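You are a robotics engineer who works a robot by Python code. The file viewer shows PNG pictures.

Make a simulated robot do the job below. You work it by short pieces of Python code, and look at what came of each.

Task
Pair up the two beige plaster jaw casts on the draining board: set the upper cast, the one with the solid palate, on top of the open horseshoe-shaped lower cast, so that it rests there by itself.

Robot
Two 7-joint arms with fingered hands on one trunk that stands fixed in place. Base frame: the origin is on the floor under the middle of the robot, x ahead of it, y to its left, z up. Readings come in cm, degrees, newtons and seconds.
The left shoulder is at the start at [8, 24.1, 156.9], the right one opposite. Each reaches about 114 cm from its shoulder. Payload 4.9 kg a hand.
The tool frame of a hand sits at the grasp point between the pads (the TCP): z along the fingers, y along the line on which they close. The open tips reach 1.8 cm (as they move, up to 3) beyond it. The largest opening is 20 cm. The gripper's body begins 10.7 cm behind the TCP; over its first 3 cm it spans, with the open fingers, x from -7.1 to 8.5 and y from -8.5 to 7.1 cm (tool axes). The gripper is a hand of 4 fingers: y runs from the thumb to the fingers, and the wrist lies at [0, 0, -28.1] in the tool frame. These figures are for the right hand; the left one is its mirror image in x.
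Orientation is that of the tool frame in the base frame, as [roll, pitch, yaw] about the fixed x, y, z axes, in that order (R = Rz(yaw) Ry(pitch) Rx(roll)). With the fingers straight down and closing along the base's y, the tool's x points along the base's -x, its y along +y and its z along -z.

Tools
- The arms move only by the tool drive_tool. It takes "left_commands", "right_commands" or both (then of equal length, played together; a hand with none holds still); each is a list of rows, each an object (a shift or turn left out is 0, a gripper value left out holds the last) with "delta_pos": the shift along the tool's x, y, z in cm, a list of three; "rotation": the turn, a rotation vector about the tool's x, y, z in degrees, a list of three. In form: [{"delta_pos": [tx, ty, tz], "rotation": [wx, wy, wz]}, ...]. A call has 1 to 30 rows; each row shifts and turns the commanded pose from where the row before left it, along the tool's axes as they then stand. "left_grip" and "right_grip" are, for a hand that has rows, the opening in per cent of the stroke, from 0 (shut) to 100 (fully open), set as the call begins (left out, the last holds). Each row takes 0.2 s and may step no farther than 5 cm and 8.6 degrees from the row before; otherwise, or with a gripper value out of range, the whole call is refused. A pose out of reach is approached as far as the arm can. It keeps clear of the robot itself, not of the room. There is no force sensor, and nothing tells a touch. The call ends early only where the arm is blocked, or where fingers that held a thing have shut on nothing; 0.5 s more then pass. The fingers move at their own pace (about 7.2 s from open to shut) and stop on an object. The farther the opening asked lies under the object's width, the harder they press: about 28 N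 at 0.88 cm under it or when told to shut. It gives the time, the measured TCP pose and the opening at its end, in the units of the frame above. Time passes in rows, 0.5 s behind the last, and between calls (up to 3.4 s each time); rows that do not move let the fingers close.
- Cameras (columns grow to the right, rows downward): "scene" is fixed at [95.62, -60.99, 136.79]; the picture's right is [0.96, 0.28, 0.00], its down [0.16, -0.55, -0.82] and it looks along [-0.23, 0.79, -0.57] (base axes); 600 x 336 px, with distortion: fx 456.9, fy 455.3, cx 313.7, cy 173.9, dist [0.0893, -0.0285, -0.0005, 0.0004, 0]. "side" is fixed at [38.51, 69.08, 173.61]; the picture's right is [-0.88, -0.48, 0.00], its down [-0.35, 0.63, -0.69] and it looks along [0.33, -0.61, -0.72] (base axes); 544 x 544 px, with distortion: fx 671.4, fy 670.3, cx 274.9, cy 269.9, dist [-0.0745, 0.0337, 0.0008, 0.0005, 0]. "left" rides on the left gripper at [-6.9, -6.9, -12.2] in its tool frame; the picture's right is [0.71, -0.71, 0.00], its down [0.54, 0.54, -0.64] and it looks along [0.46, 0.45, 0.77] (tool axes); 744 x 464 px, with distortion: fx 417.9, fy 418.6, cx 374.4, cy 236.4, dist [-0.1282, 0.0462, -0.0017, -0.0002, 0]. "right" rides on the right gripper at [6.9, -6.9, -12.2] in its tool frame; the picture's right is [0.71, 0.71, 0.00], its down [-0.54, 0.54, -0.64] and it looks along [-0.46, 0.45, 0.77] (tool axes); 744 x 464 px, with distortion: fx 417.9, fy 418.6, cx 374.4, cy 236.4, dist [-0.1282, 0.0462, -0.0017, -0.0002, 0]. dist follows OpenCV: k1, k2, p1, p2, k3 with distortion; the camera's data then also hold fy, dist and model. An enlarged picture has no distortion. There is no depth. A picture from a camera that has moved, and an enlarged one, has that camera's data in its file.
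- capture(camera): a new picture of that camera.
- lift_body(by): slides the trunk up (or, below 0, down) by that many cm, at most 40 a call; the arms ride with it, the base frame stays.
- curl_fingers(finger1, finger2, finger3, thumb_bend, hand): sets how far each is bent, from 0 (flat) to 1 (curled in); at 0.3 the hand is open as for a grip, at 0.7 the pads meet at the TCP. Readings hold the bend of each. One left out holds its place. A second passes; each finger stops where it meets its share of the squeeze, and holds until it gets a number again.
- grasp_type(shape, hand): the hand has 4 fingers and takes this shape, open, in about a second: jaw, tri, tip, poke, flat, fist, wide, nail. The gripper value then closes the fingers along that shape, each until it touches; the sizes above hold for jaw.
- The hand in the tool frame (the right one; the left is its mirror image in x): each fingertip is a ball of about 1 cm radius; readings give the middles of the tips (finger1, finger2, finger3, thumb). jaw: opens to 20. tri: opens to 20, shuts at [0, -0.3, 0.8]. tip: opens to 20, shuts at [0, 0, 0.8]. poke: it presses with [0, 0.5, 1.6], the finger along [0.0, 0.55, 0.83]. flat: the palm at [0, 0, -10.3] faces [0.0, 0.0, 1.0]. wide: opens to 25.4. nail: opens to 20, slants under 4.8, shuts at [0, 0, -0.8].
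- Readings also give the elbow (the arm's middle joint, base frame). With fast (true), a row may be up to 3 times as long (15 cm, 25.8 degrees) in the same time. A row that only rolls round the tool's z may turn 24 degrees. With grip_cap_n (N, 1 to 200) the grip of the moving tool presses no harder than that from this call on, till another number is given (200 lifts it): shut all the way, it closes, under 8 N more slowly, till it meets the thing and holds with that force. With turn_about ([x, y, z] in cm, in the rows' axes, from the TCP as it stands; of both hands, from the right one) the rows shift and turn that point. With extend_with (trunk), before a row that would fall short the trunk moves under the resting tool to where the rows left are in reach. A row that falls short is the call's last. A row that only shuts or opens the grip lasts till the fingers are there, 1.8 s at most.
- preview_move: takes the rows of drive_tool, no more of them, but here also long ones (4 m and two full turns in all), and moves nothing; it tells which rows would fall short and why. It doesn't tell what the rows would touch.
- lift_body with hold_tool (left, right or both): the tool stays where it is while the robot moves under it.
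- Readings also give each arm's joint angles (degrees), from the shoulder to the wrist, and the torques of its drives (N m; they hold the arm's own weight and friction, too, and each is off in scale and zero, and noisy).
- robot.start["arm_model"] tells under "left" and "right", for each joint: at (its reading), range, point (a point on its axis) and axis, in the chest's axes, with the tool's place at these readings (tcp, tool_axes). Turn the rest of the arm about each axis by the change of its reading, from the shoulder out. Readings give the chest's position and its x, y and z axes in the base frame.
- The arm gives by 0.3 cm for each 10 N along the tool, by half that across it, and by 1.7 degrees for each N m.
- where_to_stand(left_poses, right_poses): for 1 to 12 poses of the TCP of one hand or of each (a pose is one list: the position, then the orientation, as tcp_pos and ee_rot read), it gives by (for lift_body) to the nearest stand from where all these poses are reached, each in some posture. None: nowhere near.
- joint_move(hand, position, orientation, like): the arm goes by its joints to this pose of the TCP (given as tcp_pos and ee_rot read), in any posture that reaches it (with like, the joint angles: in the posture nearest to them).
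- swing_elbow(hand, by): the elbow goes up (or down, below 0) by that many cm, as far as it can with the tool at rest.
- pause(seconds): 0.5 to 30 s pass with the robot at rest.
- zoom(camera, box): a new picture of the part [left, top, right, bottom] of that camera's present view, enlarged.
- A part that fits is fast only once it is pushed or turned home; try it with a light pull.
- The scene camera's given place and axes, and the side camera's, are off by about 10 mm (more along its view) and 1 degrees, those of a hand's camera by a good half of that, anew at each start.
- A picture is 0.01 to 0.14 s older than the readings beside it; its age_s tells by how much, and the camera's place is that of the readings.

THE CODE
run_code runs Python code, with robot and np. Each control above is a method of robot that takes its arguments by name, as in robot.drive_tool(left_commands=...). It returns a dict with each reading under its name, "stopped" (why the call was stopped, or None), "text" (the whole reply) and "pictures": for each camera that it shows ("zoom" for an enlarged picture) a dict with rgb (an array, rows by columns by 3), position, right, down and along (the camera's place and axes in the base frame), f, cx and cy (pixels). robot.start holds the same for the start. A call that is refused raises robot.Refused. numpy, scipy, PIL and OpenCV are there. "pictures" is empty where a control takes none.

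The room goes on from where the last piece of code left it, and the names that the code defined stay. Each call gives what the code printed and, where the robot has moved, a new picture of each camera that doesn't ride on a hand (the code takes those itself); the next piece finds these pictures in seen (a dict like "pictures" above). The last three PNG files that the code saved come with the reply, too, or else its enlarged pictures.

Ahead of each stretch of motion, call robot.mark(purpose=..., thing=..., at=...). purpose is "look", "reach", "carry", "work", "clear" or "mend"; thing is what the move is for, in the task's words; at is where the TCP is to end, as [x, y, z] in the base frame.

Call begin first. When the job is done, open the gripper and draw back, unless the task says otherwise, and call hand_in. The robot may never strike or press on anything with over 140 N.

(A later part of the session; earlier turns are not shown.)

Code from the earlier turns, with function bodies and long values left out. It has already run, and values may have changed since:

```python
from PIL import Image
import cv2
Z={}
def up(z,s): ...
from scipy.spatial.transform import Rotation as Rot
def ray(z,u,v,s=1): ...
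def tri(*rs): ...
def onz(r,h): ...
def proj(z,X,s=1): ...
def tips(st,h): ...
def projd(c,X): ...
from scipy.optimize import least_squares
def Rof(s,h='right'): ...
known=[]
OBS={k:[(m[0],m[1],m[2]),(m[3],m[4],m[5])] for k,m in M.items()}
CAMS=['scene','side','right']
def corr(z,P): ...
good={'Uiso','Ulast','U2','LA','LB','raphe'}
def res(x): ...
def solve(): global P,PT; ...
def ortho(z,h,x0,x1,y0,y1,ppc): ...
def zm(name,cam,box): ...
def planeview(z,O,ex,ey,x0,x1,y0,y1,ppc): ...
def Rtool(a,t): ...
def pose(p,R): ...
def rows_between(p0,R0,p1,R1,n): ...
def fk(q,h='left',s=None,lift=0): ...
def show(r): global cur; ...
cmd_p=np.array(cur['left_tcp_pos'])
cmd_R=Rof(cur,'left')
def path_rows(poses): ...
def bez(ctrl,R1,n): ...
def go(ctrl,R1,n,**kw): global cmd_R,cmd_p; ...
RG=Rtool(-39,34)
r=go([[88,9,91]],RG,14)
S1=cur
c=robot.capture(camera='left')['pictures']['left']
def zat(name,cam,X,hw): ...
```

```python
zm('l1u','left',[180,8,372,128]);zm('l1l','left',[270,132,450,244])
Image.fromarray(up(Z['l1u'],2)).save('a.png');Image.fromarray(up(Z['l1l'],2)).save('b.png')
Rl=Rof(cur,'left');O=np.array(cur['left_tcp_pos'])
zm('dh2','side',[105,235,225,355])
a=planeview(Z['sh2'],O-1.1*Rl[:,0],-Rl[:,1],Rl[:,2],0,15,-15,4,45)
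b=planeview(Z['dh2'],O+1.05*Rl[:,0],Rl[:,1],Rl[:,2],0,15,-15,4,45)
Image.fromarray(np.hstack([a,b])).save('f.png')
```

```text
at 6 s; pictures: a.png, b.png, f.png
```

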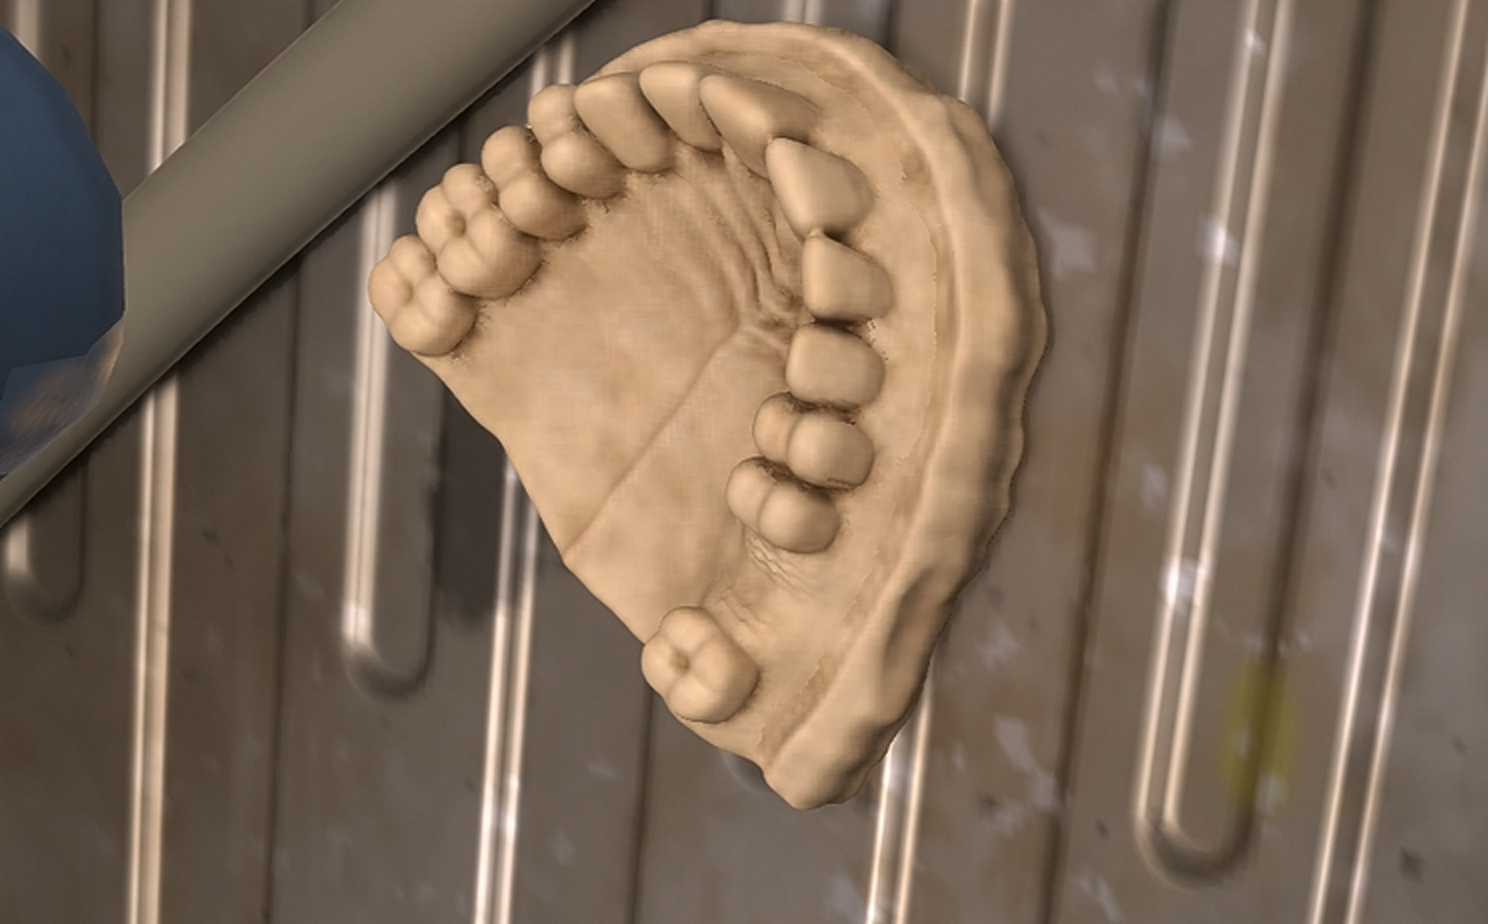

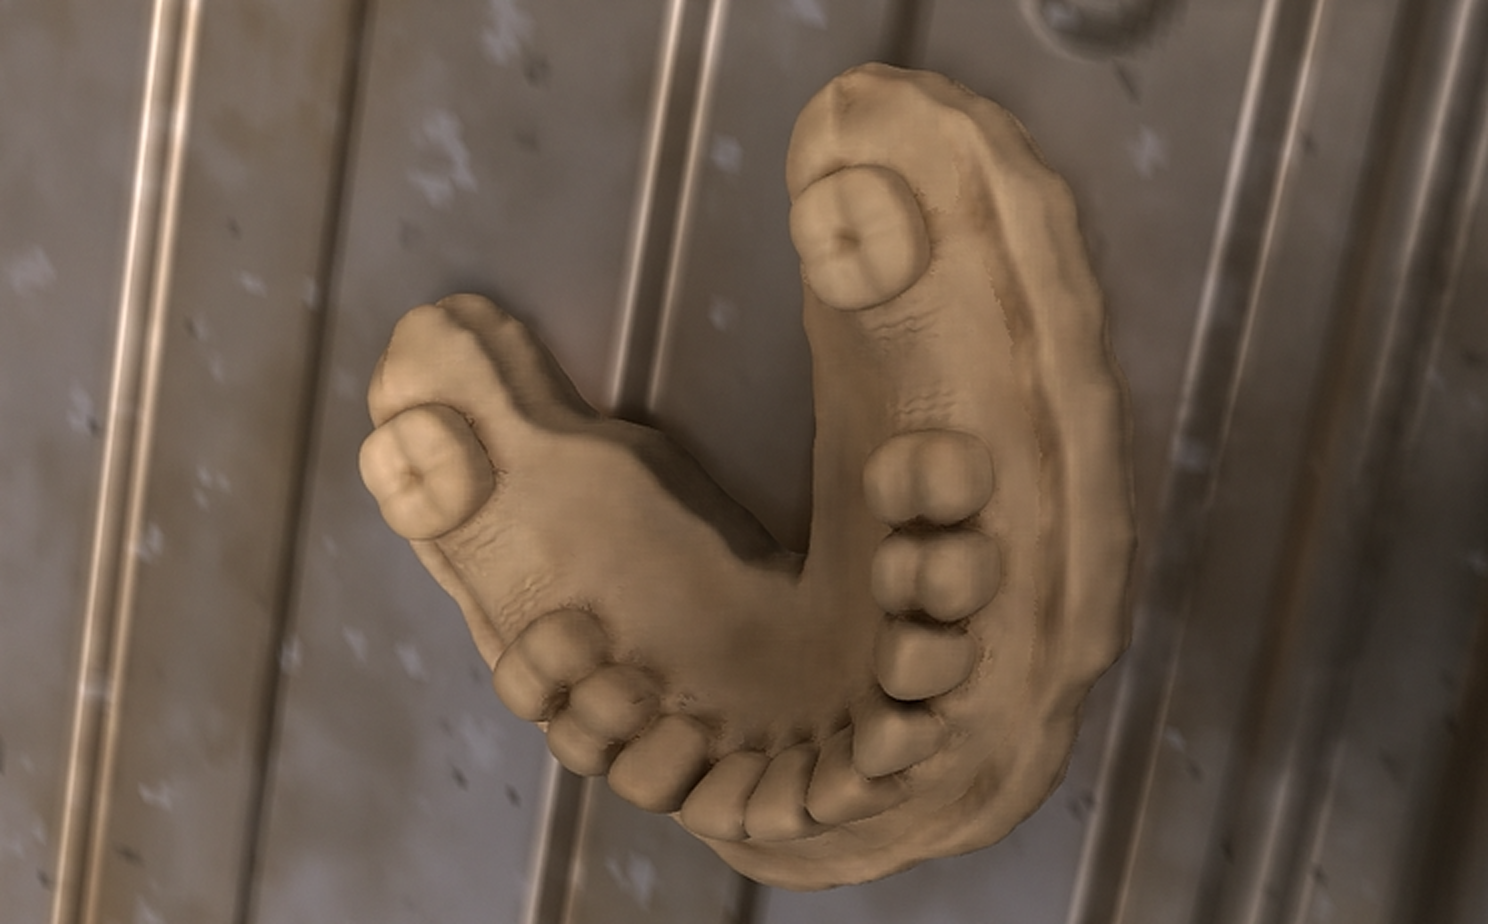

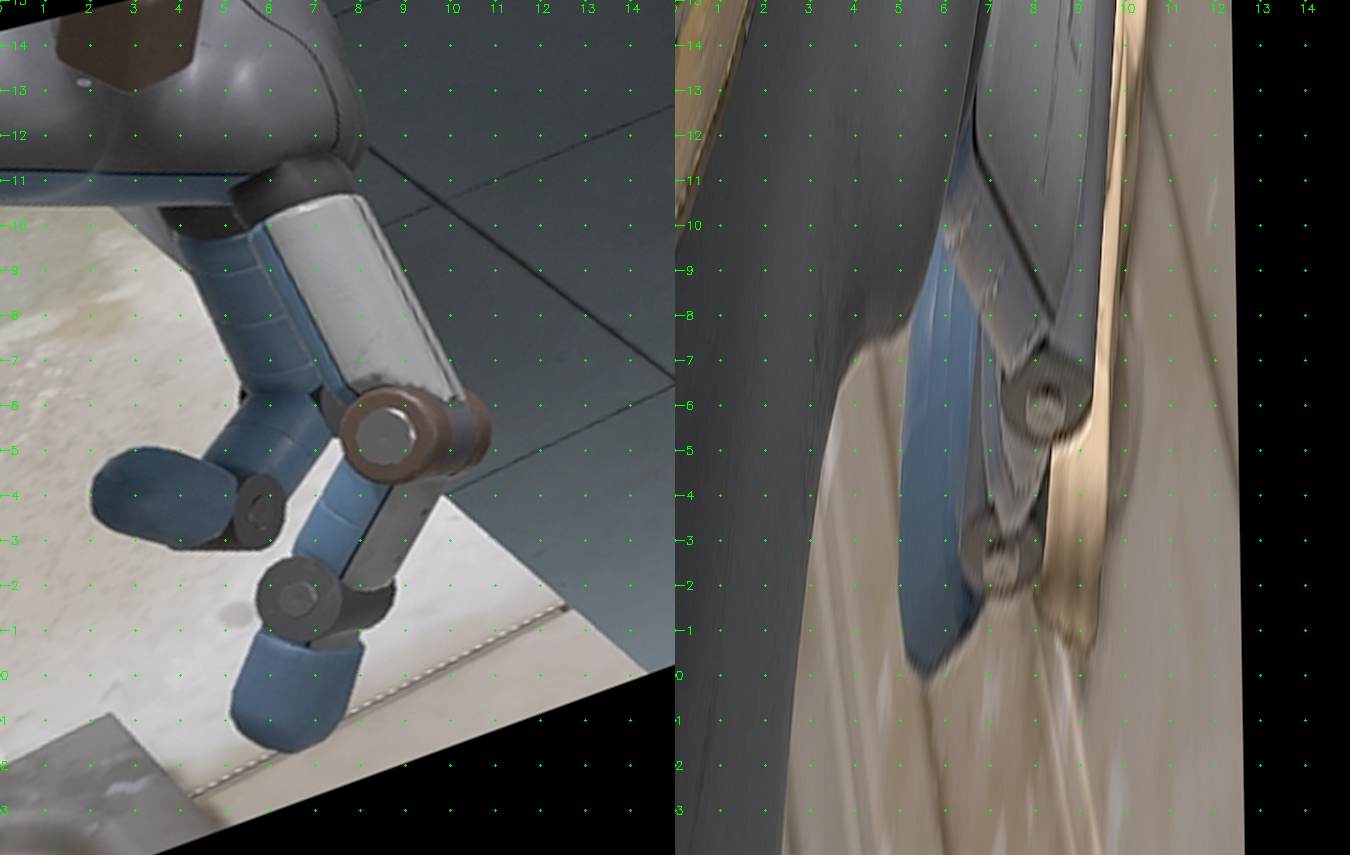

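```python
CAMS=['scene','side','right','left']
for k,p in {'Uiso':(680,661),'Ulast':(407,294),'U2':(456,225),'raphe':(565,558),'Uinc1':(735,102),'Uinc2':(790,180)}.items(): OBS[k].append(('l1u',)+p)
for k,p in {'LA':(848,238),'LB':(412,473),'Linc':(770,815),'Linc2':(708,818),'Linc3':(830,800),'LpA':(917,477)}.items(): OBS[k].append(('l1l',)+p)
OBS['spot1']=[('dl',741,216),('l1u',1411,863),('r0',748,243)]
OBS['spot2']=[('dl',447,101),('l1u',1104,829)]
OBS['spot3']=[('dl',626,85),('l1u',1246,740),('su',128,203)]
OBS['spot4']=[('dl',594,356),('l1l',726,152)]
OBS['spot5']=[('du',885,605),('l1u',1068,248)]
T=tips(S1,'left')
for i,p in {3:(470,587),0:(847,487),1:(760,463),2:(505,385)}.items(): known.append((Z['sh2'],*p,2,T[i],0.12))
for i,p in {3:(470,118),1:(291,270),2:(428,323)}.items(): known.append((Z['l1f'],*p,1,T[i],0.1))
def res(x):
    P=x.reshape(4,6);r=[]
    r+=list((P/np.array([[.7,.7,1.3,.7,.7,.7]]*2+[[.4,.4,.7,.4,.4,.4]]*2)).ravel())
    for z,u,v,s,X,sg in known:
        p,d=ray(corr(z,P),u,v,s);r+=list(np.cross(X-p,d)/sg)
    ZC={k:corr(z,P) for k,z in Z.items()}
    for k,o in OBS.items():
        rs=[ray(ZC[a],u,v,2) for a,u,v in o];X,_=tri(*rs)
        for p,d in rs:r+=list(np.cross(X-p,d)/(0.04 if k in good else 0.1))
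    return np.array(r)
def solve():
    global P,PT
    s=least_squares(res,np.zeros(24));P=s.x.reshape(4,6);print(P.round(2),s.cost)
    PT={}
    for k,o in OBS.items():
        X,e=tri(*[ray(corr(Z[a],P),u,v,2) for a,u,v in o]);PT[k]=X;print(k,X.round(2),np.round(e,2))
solve()
r=robot.lift_body(by=-40,hold_tool="left");show(r)
if r['stopped'] is None and abs(r['chest position'][2]-116.9)<1:
    r=robot.lift_body(by=-13,hold_tool="left");show(r)
print(r['text'][:300])
```

```text
[[-0.59  0.44  2.    0.16  0.14  0.1 ]
 [ 0.34 -0.15 -0.55 -0.16  0.66 -0.09]
 [ 0.21 -0.55  0.02  0.5   0.03  0.17]
 [ 0.29  0.72 -0.54  0.24 -0.05  0.25]] 19.30260801927608
Uiso [104.06   6.08  77.43] [0.01 0.01 0.02 0.01]
Ulast [108.33   2.78  77.32] [0.02 0.02 0.02]
U2 [107.57   2.    77.42] [0.01 0.02 0.03]
raphe [106.93   5.28  76.05] [0.01 0.03 0.02]
Ucorner [109.53   2.61  76.19] [0.01 0.01]
Uinc1 [103.73   0.51  77.84] [0.02 0.02 0.04]
Uinc2 [102.98   1.16  77.8 ] [0.02 0.02 0.04]
LA [93.82  9.23 77.44] [0.01 0.02 0.02 0.01]
LB [97.82 12.42 77.41] [0.   0.   0.01 0.01]
Linc [93.37 14.47 77.93] [0.02 0.02 0.03]
Linc2 [94.01 14.69 77.84] [0.01 0.01 0.02]
Linc3 [92.81 14.12 77.93] [0.   0.02 0.01]
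LpA [92.73 11.12 77.6 ] [0.   0.02 0.02]
LpB [96.17 13.87 77.59] [0.02 0.02]
yellow [98.23  5.69 74.76] [0.03 0.07 0.09]
spot1 [96.15  6.71 74.68] [0.03 0.01 0.04]
spot2 [99.96  7.05 74.86] [0.01 0.01]
spot3 [98.42  5.76 74.66] [0.02 0.02 0.01]
spot4 [96.44  9.17 74.6 ] [0. 0.]
spot5 [101.47   1.04  74.68] [0.02 0.02]
stopped None
t 12.7
left_tcp_pos [88.03, 9.18, 90.97]
left_ee_rot [-180.0, 34.0, 141.0]
left_opening 10.15
left_shape fingers
left_bend [0.33, 0.52, 0.75, 0.52]
left_fingertips [[-10.22, 0.02, 0.73], [0.02, 5.39, 0.79], [3.39, 0.02, -3.94], [0.05, -5.43, 0.82]]
left_joint angles [-5.0, 46.0, 0.9, 88.2, 18.4, -104.2, 64.6]
left_joint torques [-0.12, 29.57, 0.68, 8.3, 0.8, 1.45, 0.2]
left_elbow [42.82, 21.27, 88.72]
right_tcp_pos [55.58, -18.82, 58.15]
chest position [0.45, 0.05, 116.88]
stopped None
t 15.2
left_tcp_pos [88.12, 9.24, 90.84]
left_ee_rot [-180.0, 34.0, 141.0]
left_opening 10.15
left_shape fingers
left_bend [0.33, 0.52, 0.75, 0.52]
left_fingertips [[-10.22, 0.02, 0.73], [0.02, 5.39, 0.79], [3.39, 0.02, -3.94], [0.05, -5.43, 0.82]]
left_joint angles [-5.3, 57.8, 1.5, 86.5, 19.0, -113.8, 67.7]
left_joint torques [-0.28, 29.93, 0.88, 6.7, 0.61, 1.66, 0.09]
left_elbow [47.7, 20.57, 83.24]
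right_tcp_pos [55.72, -18.72, 45.25]
chest position [0.61, 0.02, 103.96]
t: 15.2
left_tcp_pos: [88.12, 9.24, 90.84]
left_ee_rot: [-180.0, 34.0, 141.0]
left_opening: 10.15
left_shape: fingers
left_bend: [0.33, 0.52, 0.75, 0.52]
left_fingertips: [[-10.22, 0.02, 0.73], [0.02, 5.39, 0.79], [3.39, 0.02, -3.94], [0.05, -5.43, 0.82]]
left_joint angles: [-5.3, 57.8, 1.5, 86.5, 1
at 15 s; pictures: scene, side
```

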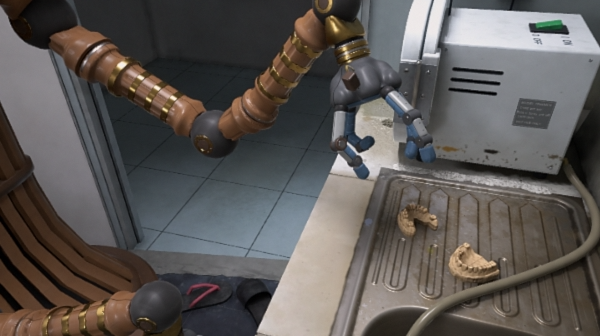

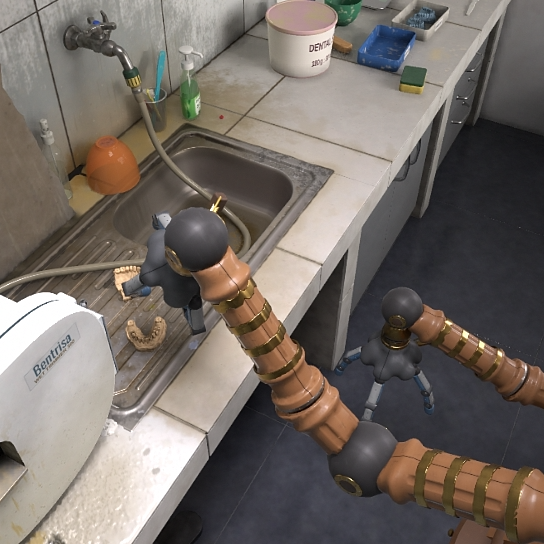

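```python
cmd_p=np.array(cur['left_tcp_pos']);cmd_R=Rof(cur,'left')
_,_,pts=fk(cur['left_joint angles'],s=cur);sh=pts[1];print(sh)
COM=np.array([105.1,3.0,75.92])
def grasp(a,t,off):
    R=Rtool(a,t);pc=COM-0.42*R[:,1]
    return pc-off*R[:,1]-0.8*R[:,2],R
x0,x1,y0,y1,ppc=88,114,-6,18,45
im=np.maximum(ortho(Z['l1u'],75.6,x0,x1,y0,y1,ppc),ortho(Z['l1l'],75.6,x0,x1,y0,y1,ppc))
def px(X):return (int((X[0]-x0)*ppc),int((y1-X[1])*ppc))
for (a,t,off),col in [((-39,33,0),(255,0,0)),((-31,29,2.6),(0,255,255))]:
    p,R=grasp(a,t,off);w=p-28.1*R[:,2];print(a,t,off,p.round(2),'reach',np.linalg.norm(w-sh).round(2))
    for y in (off-5.3,off+5.3,off-4.33,off+4.33):cv2.circle(im,px(p+R@[0,y,.8]),ppc,col,1)
    for k in ([9.1,0,-5.8],[5.9,0,-3.25]):
        c=p+R@k;print('  knuckle',c.round(2));h=np.cross(R[:,1],[0,0,1])
        cv2.polylines(im,[np.array([px(c+i*h+j*1.2*R[:,1]) for i,j in ((1,1),(1,-1),(-1,-1),(-1,1))])],True,col,1)
cv2.circle(im,px(COM),3,(255,0,0),-1)
for k in ('LA','LB','Linc','Linc2','Linc3','raphe'):cv2.circle(im,px(PT[k]),3,(0,0,255),-1)
Image.fromarray(im).save('o.png')
```

```text
[  8.09016052  24.09011569 103.96874705]
-39 33 0 [104.5    2.95  76.59] reach 85.38
  knuckle [96.11  9.74 76.5 ]
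  knuckle [99.28  7.18 76.1 ]
-31 29 2.6 [103.21   0.61  76.62] reach 85.1
  knuckle [93.98  6.16 77.28]
  knuckle [97.44  4.08 76.6 ]
at 15 s; pictures: o.png
```

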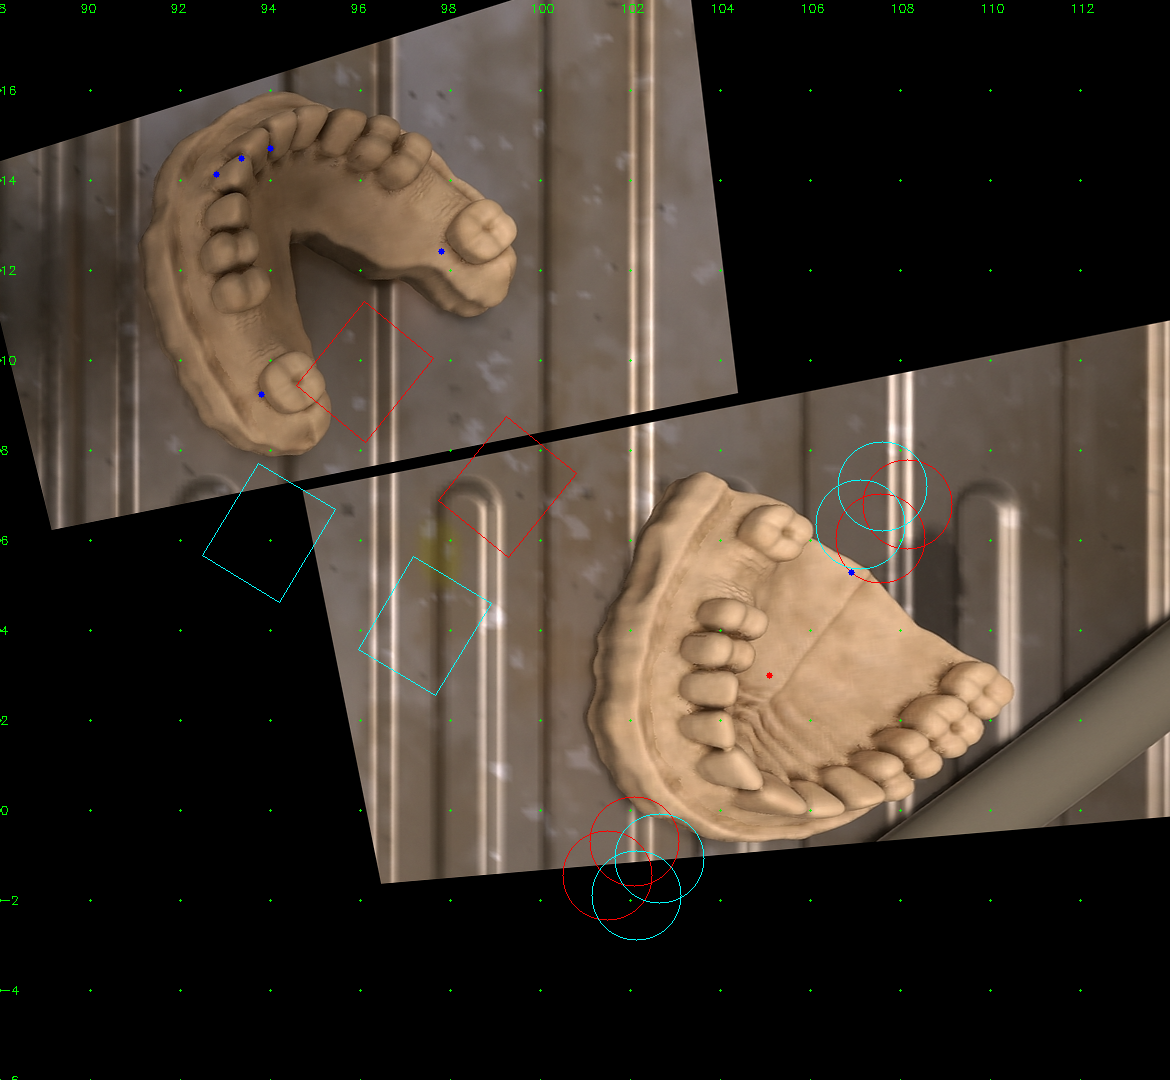

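```python
OFF=2.7
pG,RG=grasp(-30,28.5,OFF)
print(pG,np.linalg.norm(pG-28.1*RG[:,2]-sh))
ps=bez([pG+[-1,0.5,10],pG+[0,0,3.2]],RG,14)
pv=robot.preview_move(left_commands=path_rows(ps+[(pG,RG)]))['text'];print(pv)
if 'every row' in pv:
    robot.mark(purpose="reach",thing="upper cast",at=pG.round(1).tolist())
    robot.curl_fingers(finger2=0.417,thumb_bend=0.632,hand="left")
    r=go([pG+[-1,0.5,10],pG+[0,0,3.2]],RG,14);S2=cur
    zm('l2f','left',[0,0,744,464]);zat('s2','scene',[101,5,78],90)
    Image.fromarray(up(Z['l2f'],2)).save('a.png');Image.fromarray(up(Z['s2'],2)).save('b.png')
```

```text
[103.20941471   0.48886424  76.62305369] 85.24104272729068
every row is in reach
left fingertips at the last pose, as now bent (base frame): [[111.1, -4.3, 81.0], [106.1, 4.9, 76.1], [98.9, 2.8, 78.6], [100.6, -4.6, 76.1]]
stopped None
t 20.3
left_tcp_pos [103.03, 0.32, 80.0]
left_ee_rot [180.0, 28.8, 149.9]
left_opening 9.09
left_shape fingers
left_bend [0.33, 0.41, 0.75, 0.63]
left_fingertips [[-10.22, 0.02, 0.73], [0.02, 8.13, 0.95], [3.39, 0.02, -3.94], [-0.02, -2.62, 0.84]]
left_joint angles [-11.1, 74.2, -1.3, 34.7, 10.2, -81.1, 72.4]
left_joint torques [-0.5, 36.14, 1.07, 9.38, 0.57, 1.51, 0.14]
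left_elbow [51.24, 15.38, 95.73]
right_tcp_pos [55.54, -18.72, 45.18]
chest position [0.65, -0.01, 103.96]
err [-0.18 -0.17  0.18] [-0.15 -0.26 -0.1 ]
at 20 s; pictures: scene, side, a.png, b.png
```

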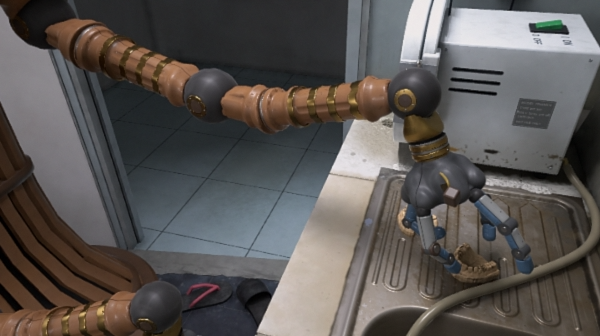

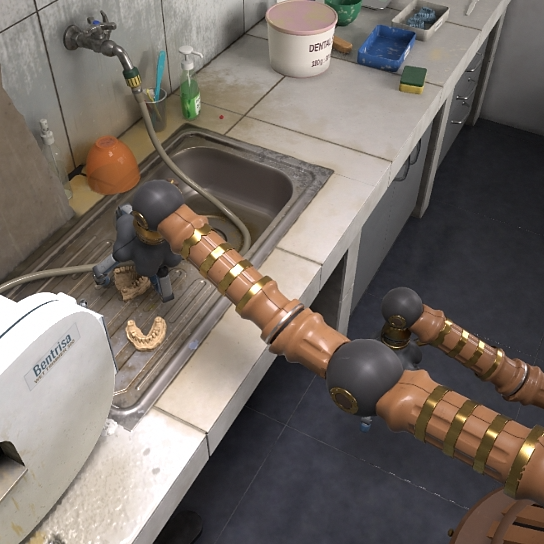

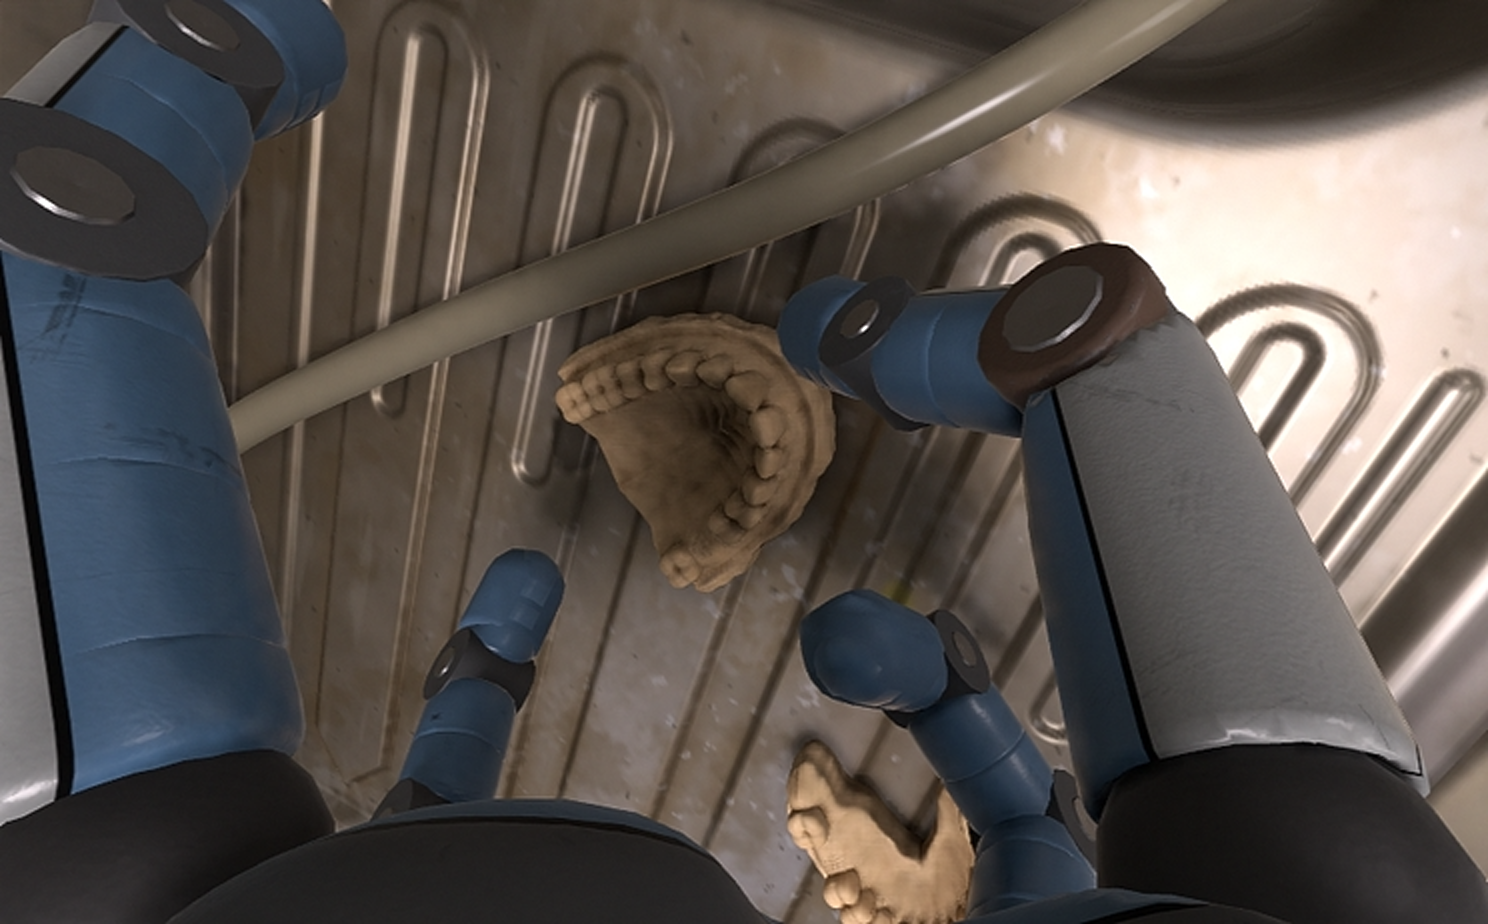

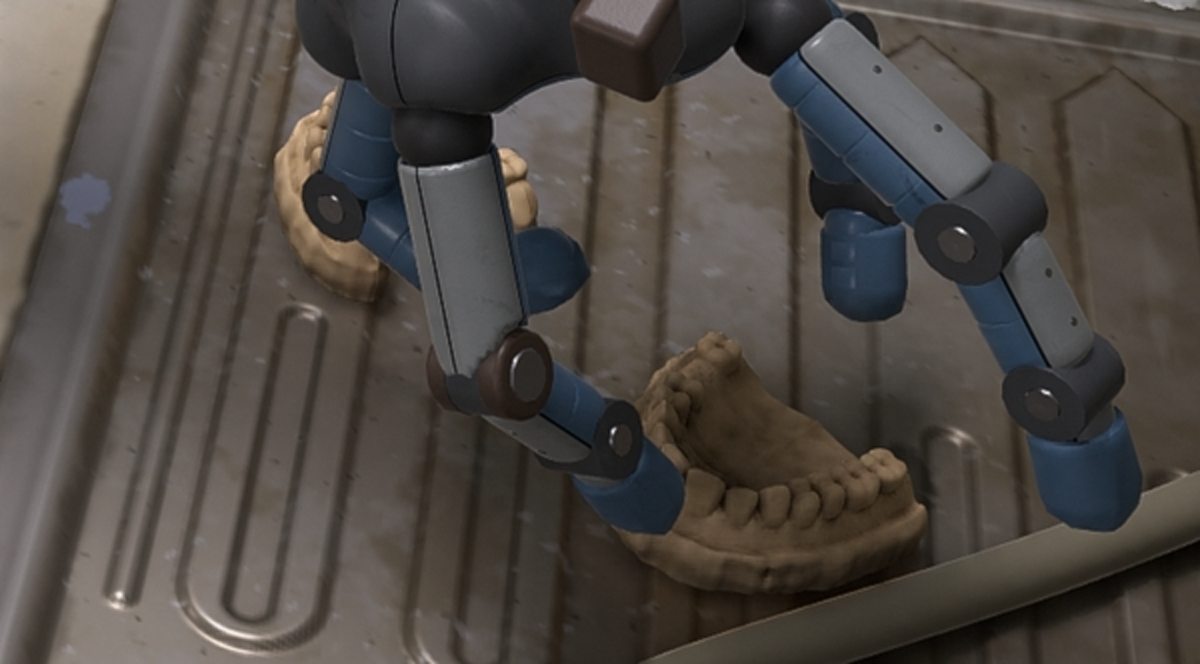

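```python
def gam(im,g=0.65):return (255*(im/255.)**g).astype(np.uint8)
def overlay(k,s_,pts=(),sc=2):
    z=corr(Z[k],P);im=gam(up(z,sc))
    for t in tips(s_,'left'):
        p=proj(z,t,sc);r=sc*z['f']/((t-z['position'])@z['along'])
        cv2.circle(im,tuple(int(round(a)) for a in p),int(round(r)),(255,0,0),1)
    for X in pts: cv2.circle(im,tuple(int(round(a)) for a in proj(z,X,sc)),3,(0,255,0),1)
    return im
zm('l2u','left',[215,130,490,320]);zat('d2','side',[103,5,78],48)
Image.fromarray(overlay('l2u',cur,PT.values())).save('a.png');Image.fromarray(overlay('s2',cur,PT.values())).save('b.png');Image.fromarray(overlay('d2',cur,PT.values())).save('c.png')
```

```text
at 20 s; pictures: a.png, b.png, c.png
```

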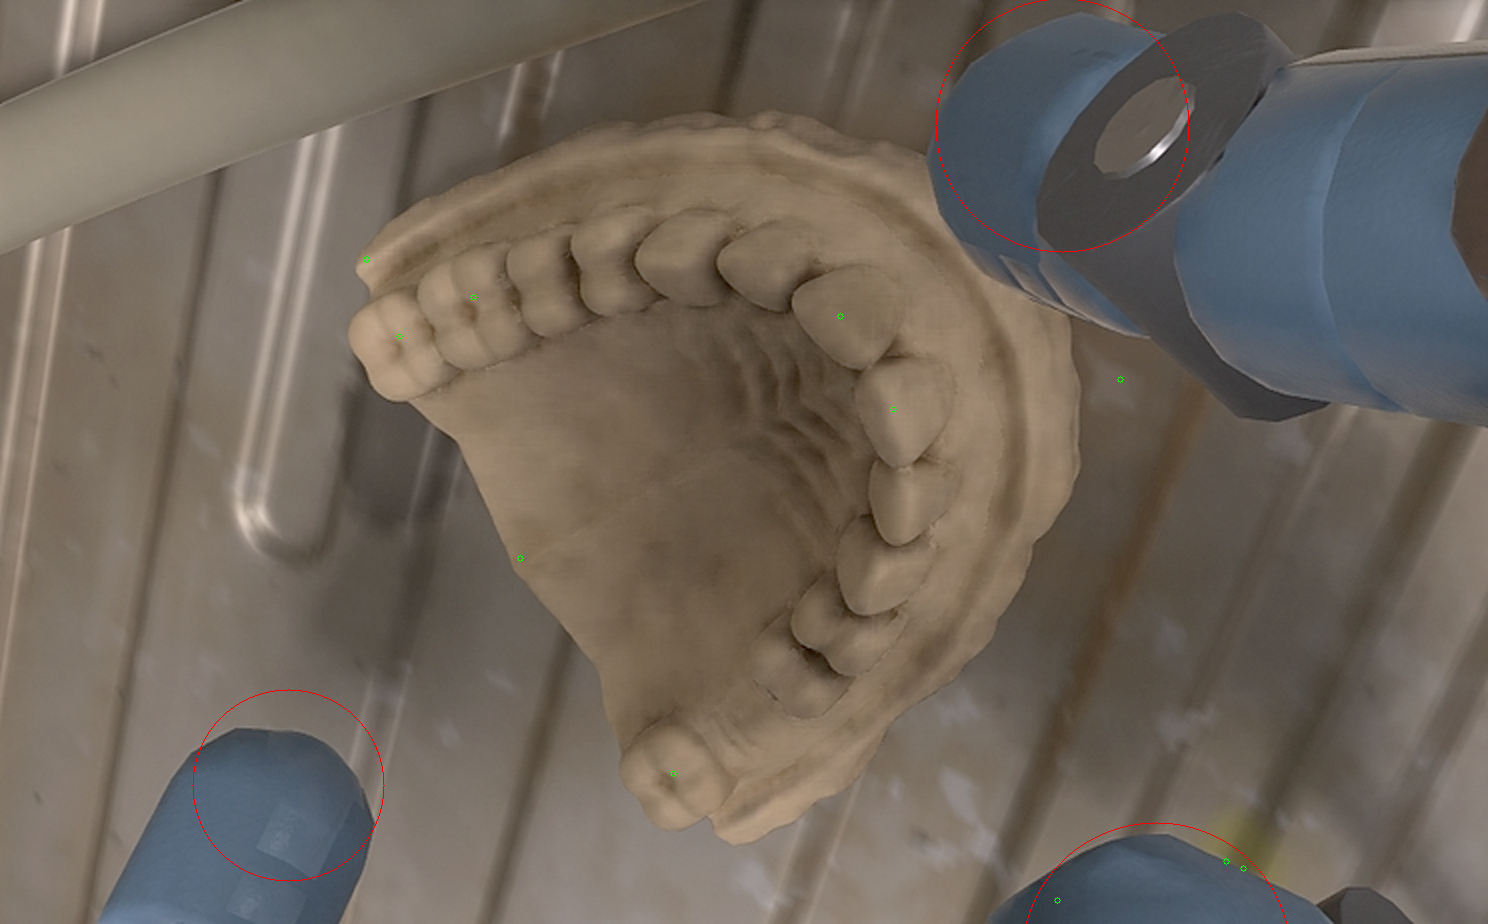

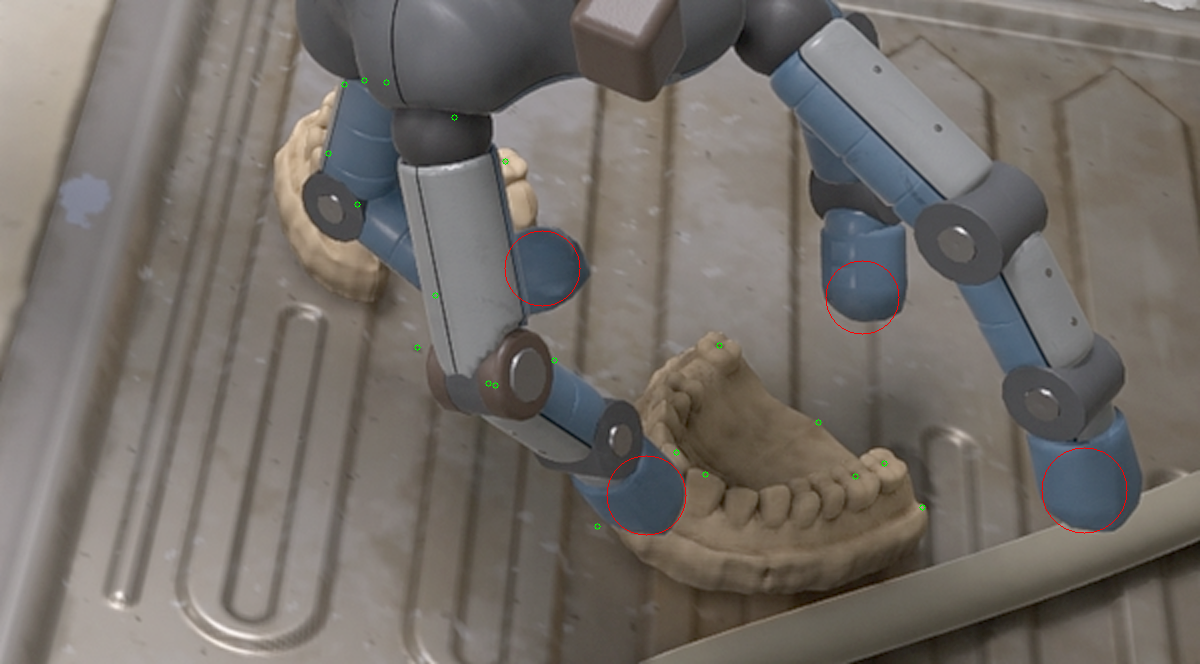

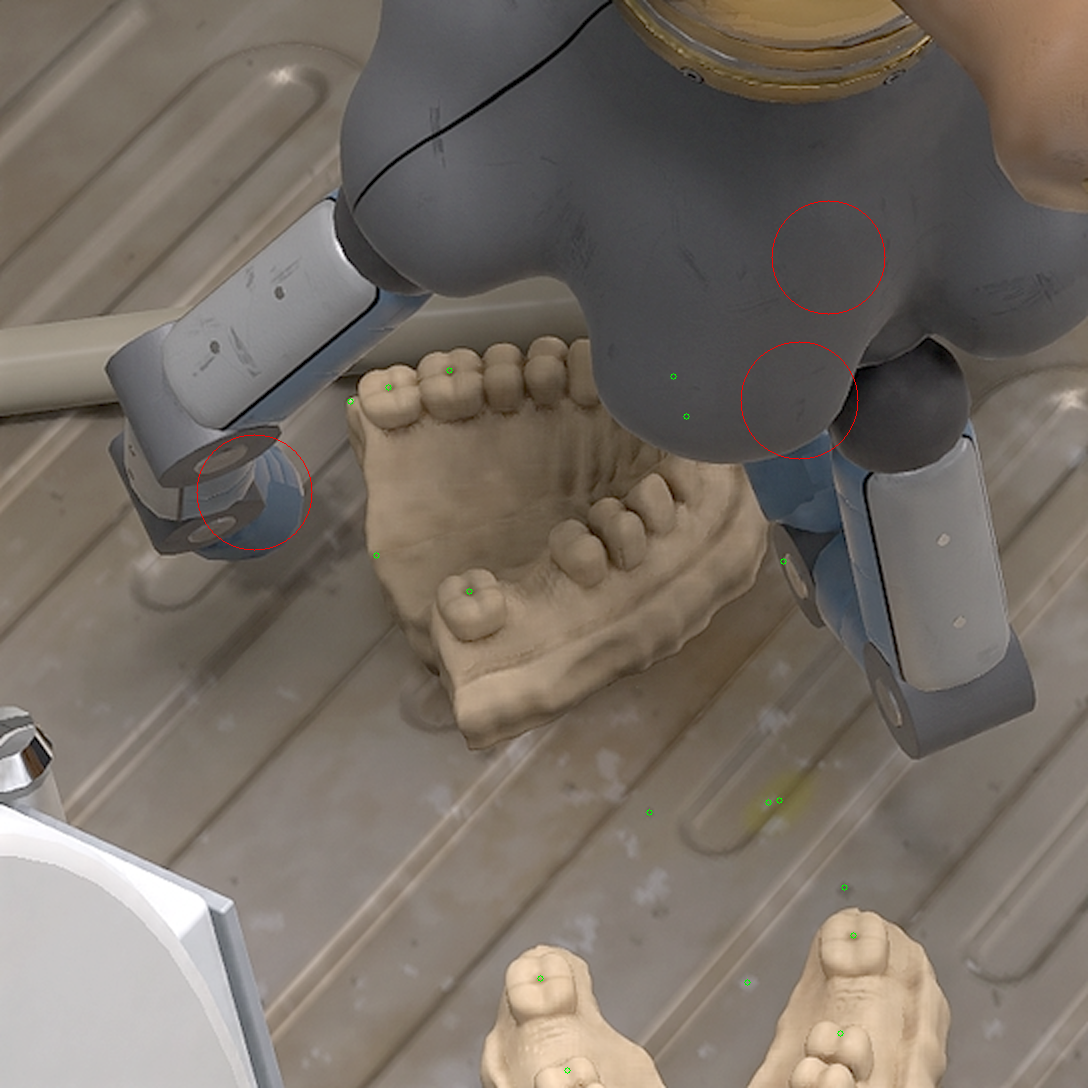

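```python
for k,p in {'Uiso':(665,781),'Ulast':(395,351),'U2':(469,313),'raphe':(514,571),'Ucorner':(362,270),'spot5':(1115,392)}.items(): OBS[k].append(('l2u',)+p)
OBS['LB'].append(('l2f',803,829))
T=tips(S2,'left')
for i,p in {3:(646,494),0:(1087,486),1:(865,286),2:(547,269)}.items(): known.append((Z['s2'],*p,2,T[i],0.12))
known.append((Z['d2'],248,497,2,T[1],0.12))
old=dict(PT);solve()
dU=np.mean([PT[k]-old[k] for k in ('Uiso','Ulast','raphe','Uinc1','Uinc2')],0);print(dU)
x0,x1,y0,y1,ppc=99,113,-4,10,60
im=gam(ortho(Z['l2u'],75.9+dU[2],x0,x1,y0,y1,ppc))
for y in (-2.62,8.05,OFF-4.33,OFF+4.33):cv2.circle(im,px(pG+dU+RG@[0,y,.8]),ppc,(0,255,255),1)
cv2.circle(im,px(COM+dU),3,(255,0,0),-1)
Image.fromarray(im).save('o.png')
```

```text
[[-0.62  0.46  2.09  0.17  0.16  0.08]
 [ 0.35 -0.32 -0.64 -0.26  0.65 -0.15]
 [ 0.22 -0.55  0.15  0.49  0.04  0.11]
 [ 0.39  0.47 -0.63 -0.29 -0.12  0.04]] 34.95714564125591
Uiso [104.05   6.16  77.38] [0.   0.01 0.02 0.01 0.01]
Ulast [108.32   2.88  77.28] [0.03 0.03 0.02 0.02]
U2 [107.56   2.1   77.37] [0.03 0.02 0.04 0.02]
raphe [106.91   5.38  76.02] [0.03 0.02 0.02 0.04]
Ucorner [109.52   2.71  76.14] [0.01 0.01 0.01]
Uinc1 [103.72   0.58  77.79] [0.01 0.02 0.04]
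Uinc2 [102.97   1.23  77.76] [0.02 0.02 0.04]
LA [93.8   9.28 77.39] [0.02 0.03 0.02 0.02]
LB [97.84 12.5  77.34] [0.03 0.02 0.02 0.03 0.08]
Linc [93.34 14.53 77.88] [0.03 0.03 0.05]
Linc2 [93.99 14.75 77.79] [0.02 0.03 0.04]
Linc3 [92.79 14.17 77.88] [0.02 0.   0.02]
LpA [92.71 11.17 77.55] [0.02 0.04 0.06]
LpB [96.15 13.94 77.55] [0.03 0.03]
yellow [98.22  5.76 74.71] [0.03 0.07 0.09]
spot1 [96.14  6.77 74.63] [0.03 0.02 0.04]
spot2 [99.95  7.13 74.81] [0.01 0.01]
spot3 [98.4   5.83 74.61] [0.01 0.02 0.01]
spot4 [96.43  9.23 74.54] [0.01 0.01]
spot5 [101.44   1.12  74.65] [0.02 0.03 0.02]
[-0.01153906  0.08714632 -0.04226554]
at 20 s; pictures: o.png
```

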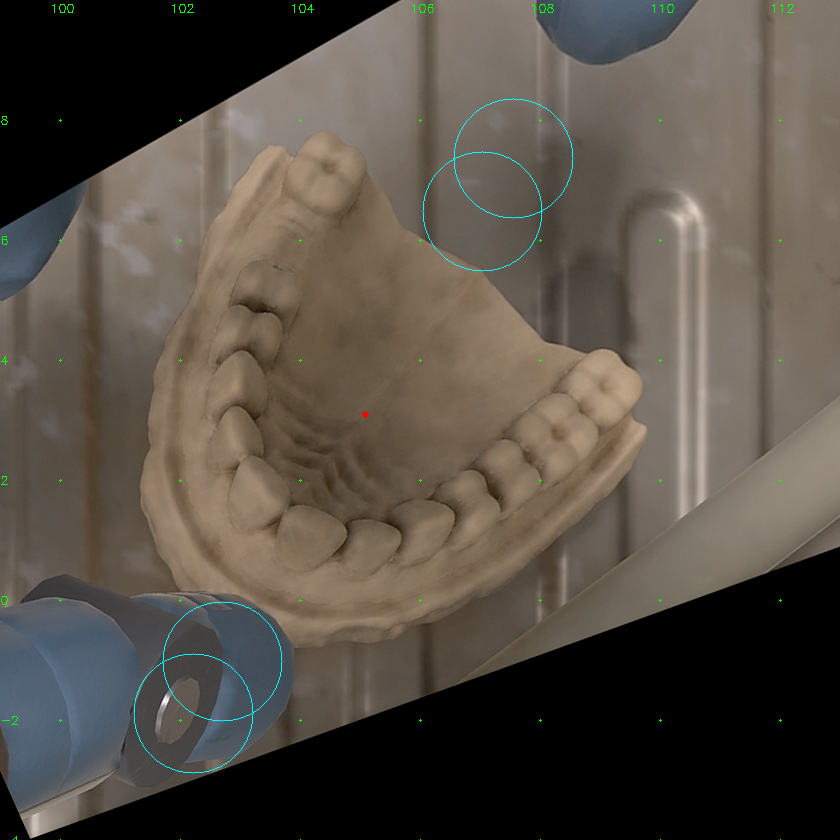

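```python
pG2=pG+dU+np.array([0.02,0.08,-0.1])
r=go([pG2],RG,6,grip_cap_n=18);S3=cur
print(tips(cur,'left').round(2))
zm('l3u','left',[215,110,490,300]);zat('d3','side',[103,5,77],48);zat('s3','scene',[102,4,77],65)
Image.fromarray(overlay('l3u',cur,PT.values())).save('a.png');Image.fromarray(overlay('s3',cur,PT.values())).save('b.png');Image.fromarray(overlay('d3',cur,PT.values())).save('c.png')
```

```text
stopped None
t 22.0
left_tcp_pos [103.09, 0.64, 76.83]
left_ee_rot [-179.9, 28.6, 150.1]
left_opening 9.09
left_shape fingers
left_bend [0.33, 0.41, 0.75, 0.63]
left_fingertips [[-10.22, 0.02, 0.73], [0.05, 8.22, 0.82], [3.39, 0.02, -3.94], [-0.02, -2.62, 0.84]]
left_joint angles [-11.1, 72.2, -1.2, 34.1, 9.9, -78.7, 72.3]
left_joint torques [0.56, 35.33, 1.39, 9.05, 0.29, 1.22, 0.05]
left_elbow [51.11, 15.74, 94.34]
right_tcp_pos [55.53, -18.73, 45.18]
chest position [0.62, -0.02, 103.97]
err [-0.13 -0.02  0.35] [-0.13 -0.04  0.05]
[[111.18  -3.99  81.08]
 [107.5    7.59  76.07]
 [ 98.89   3.09  78.67]
 [102.15  -1.84  76.11]]
at 22 s; pictures: scene, side, a.png, b.png, c.png
```

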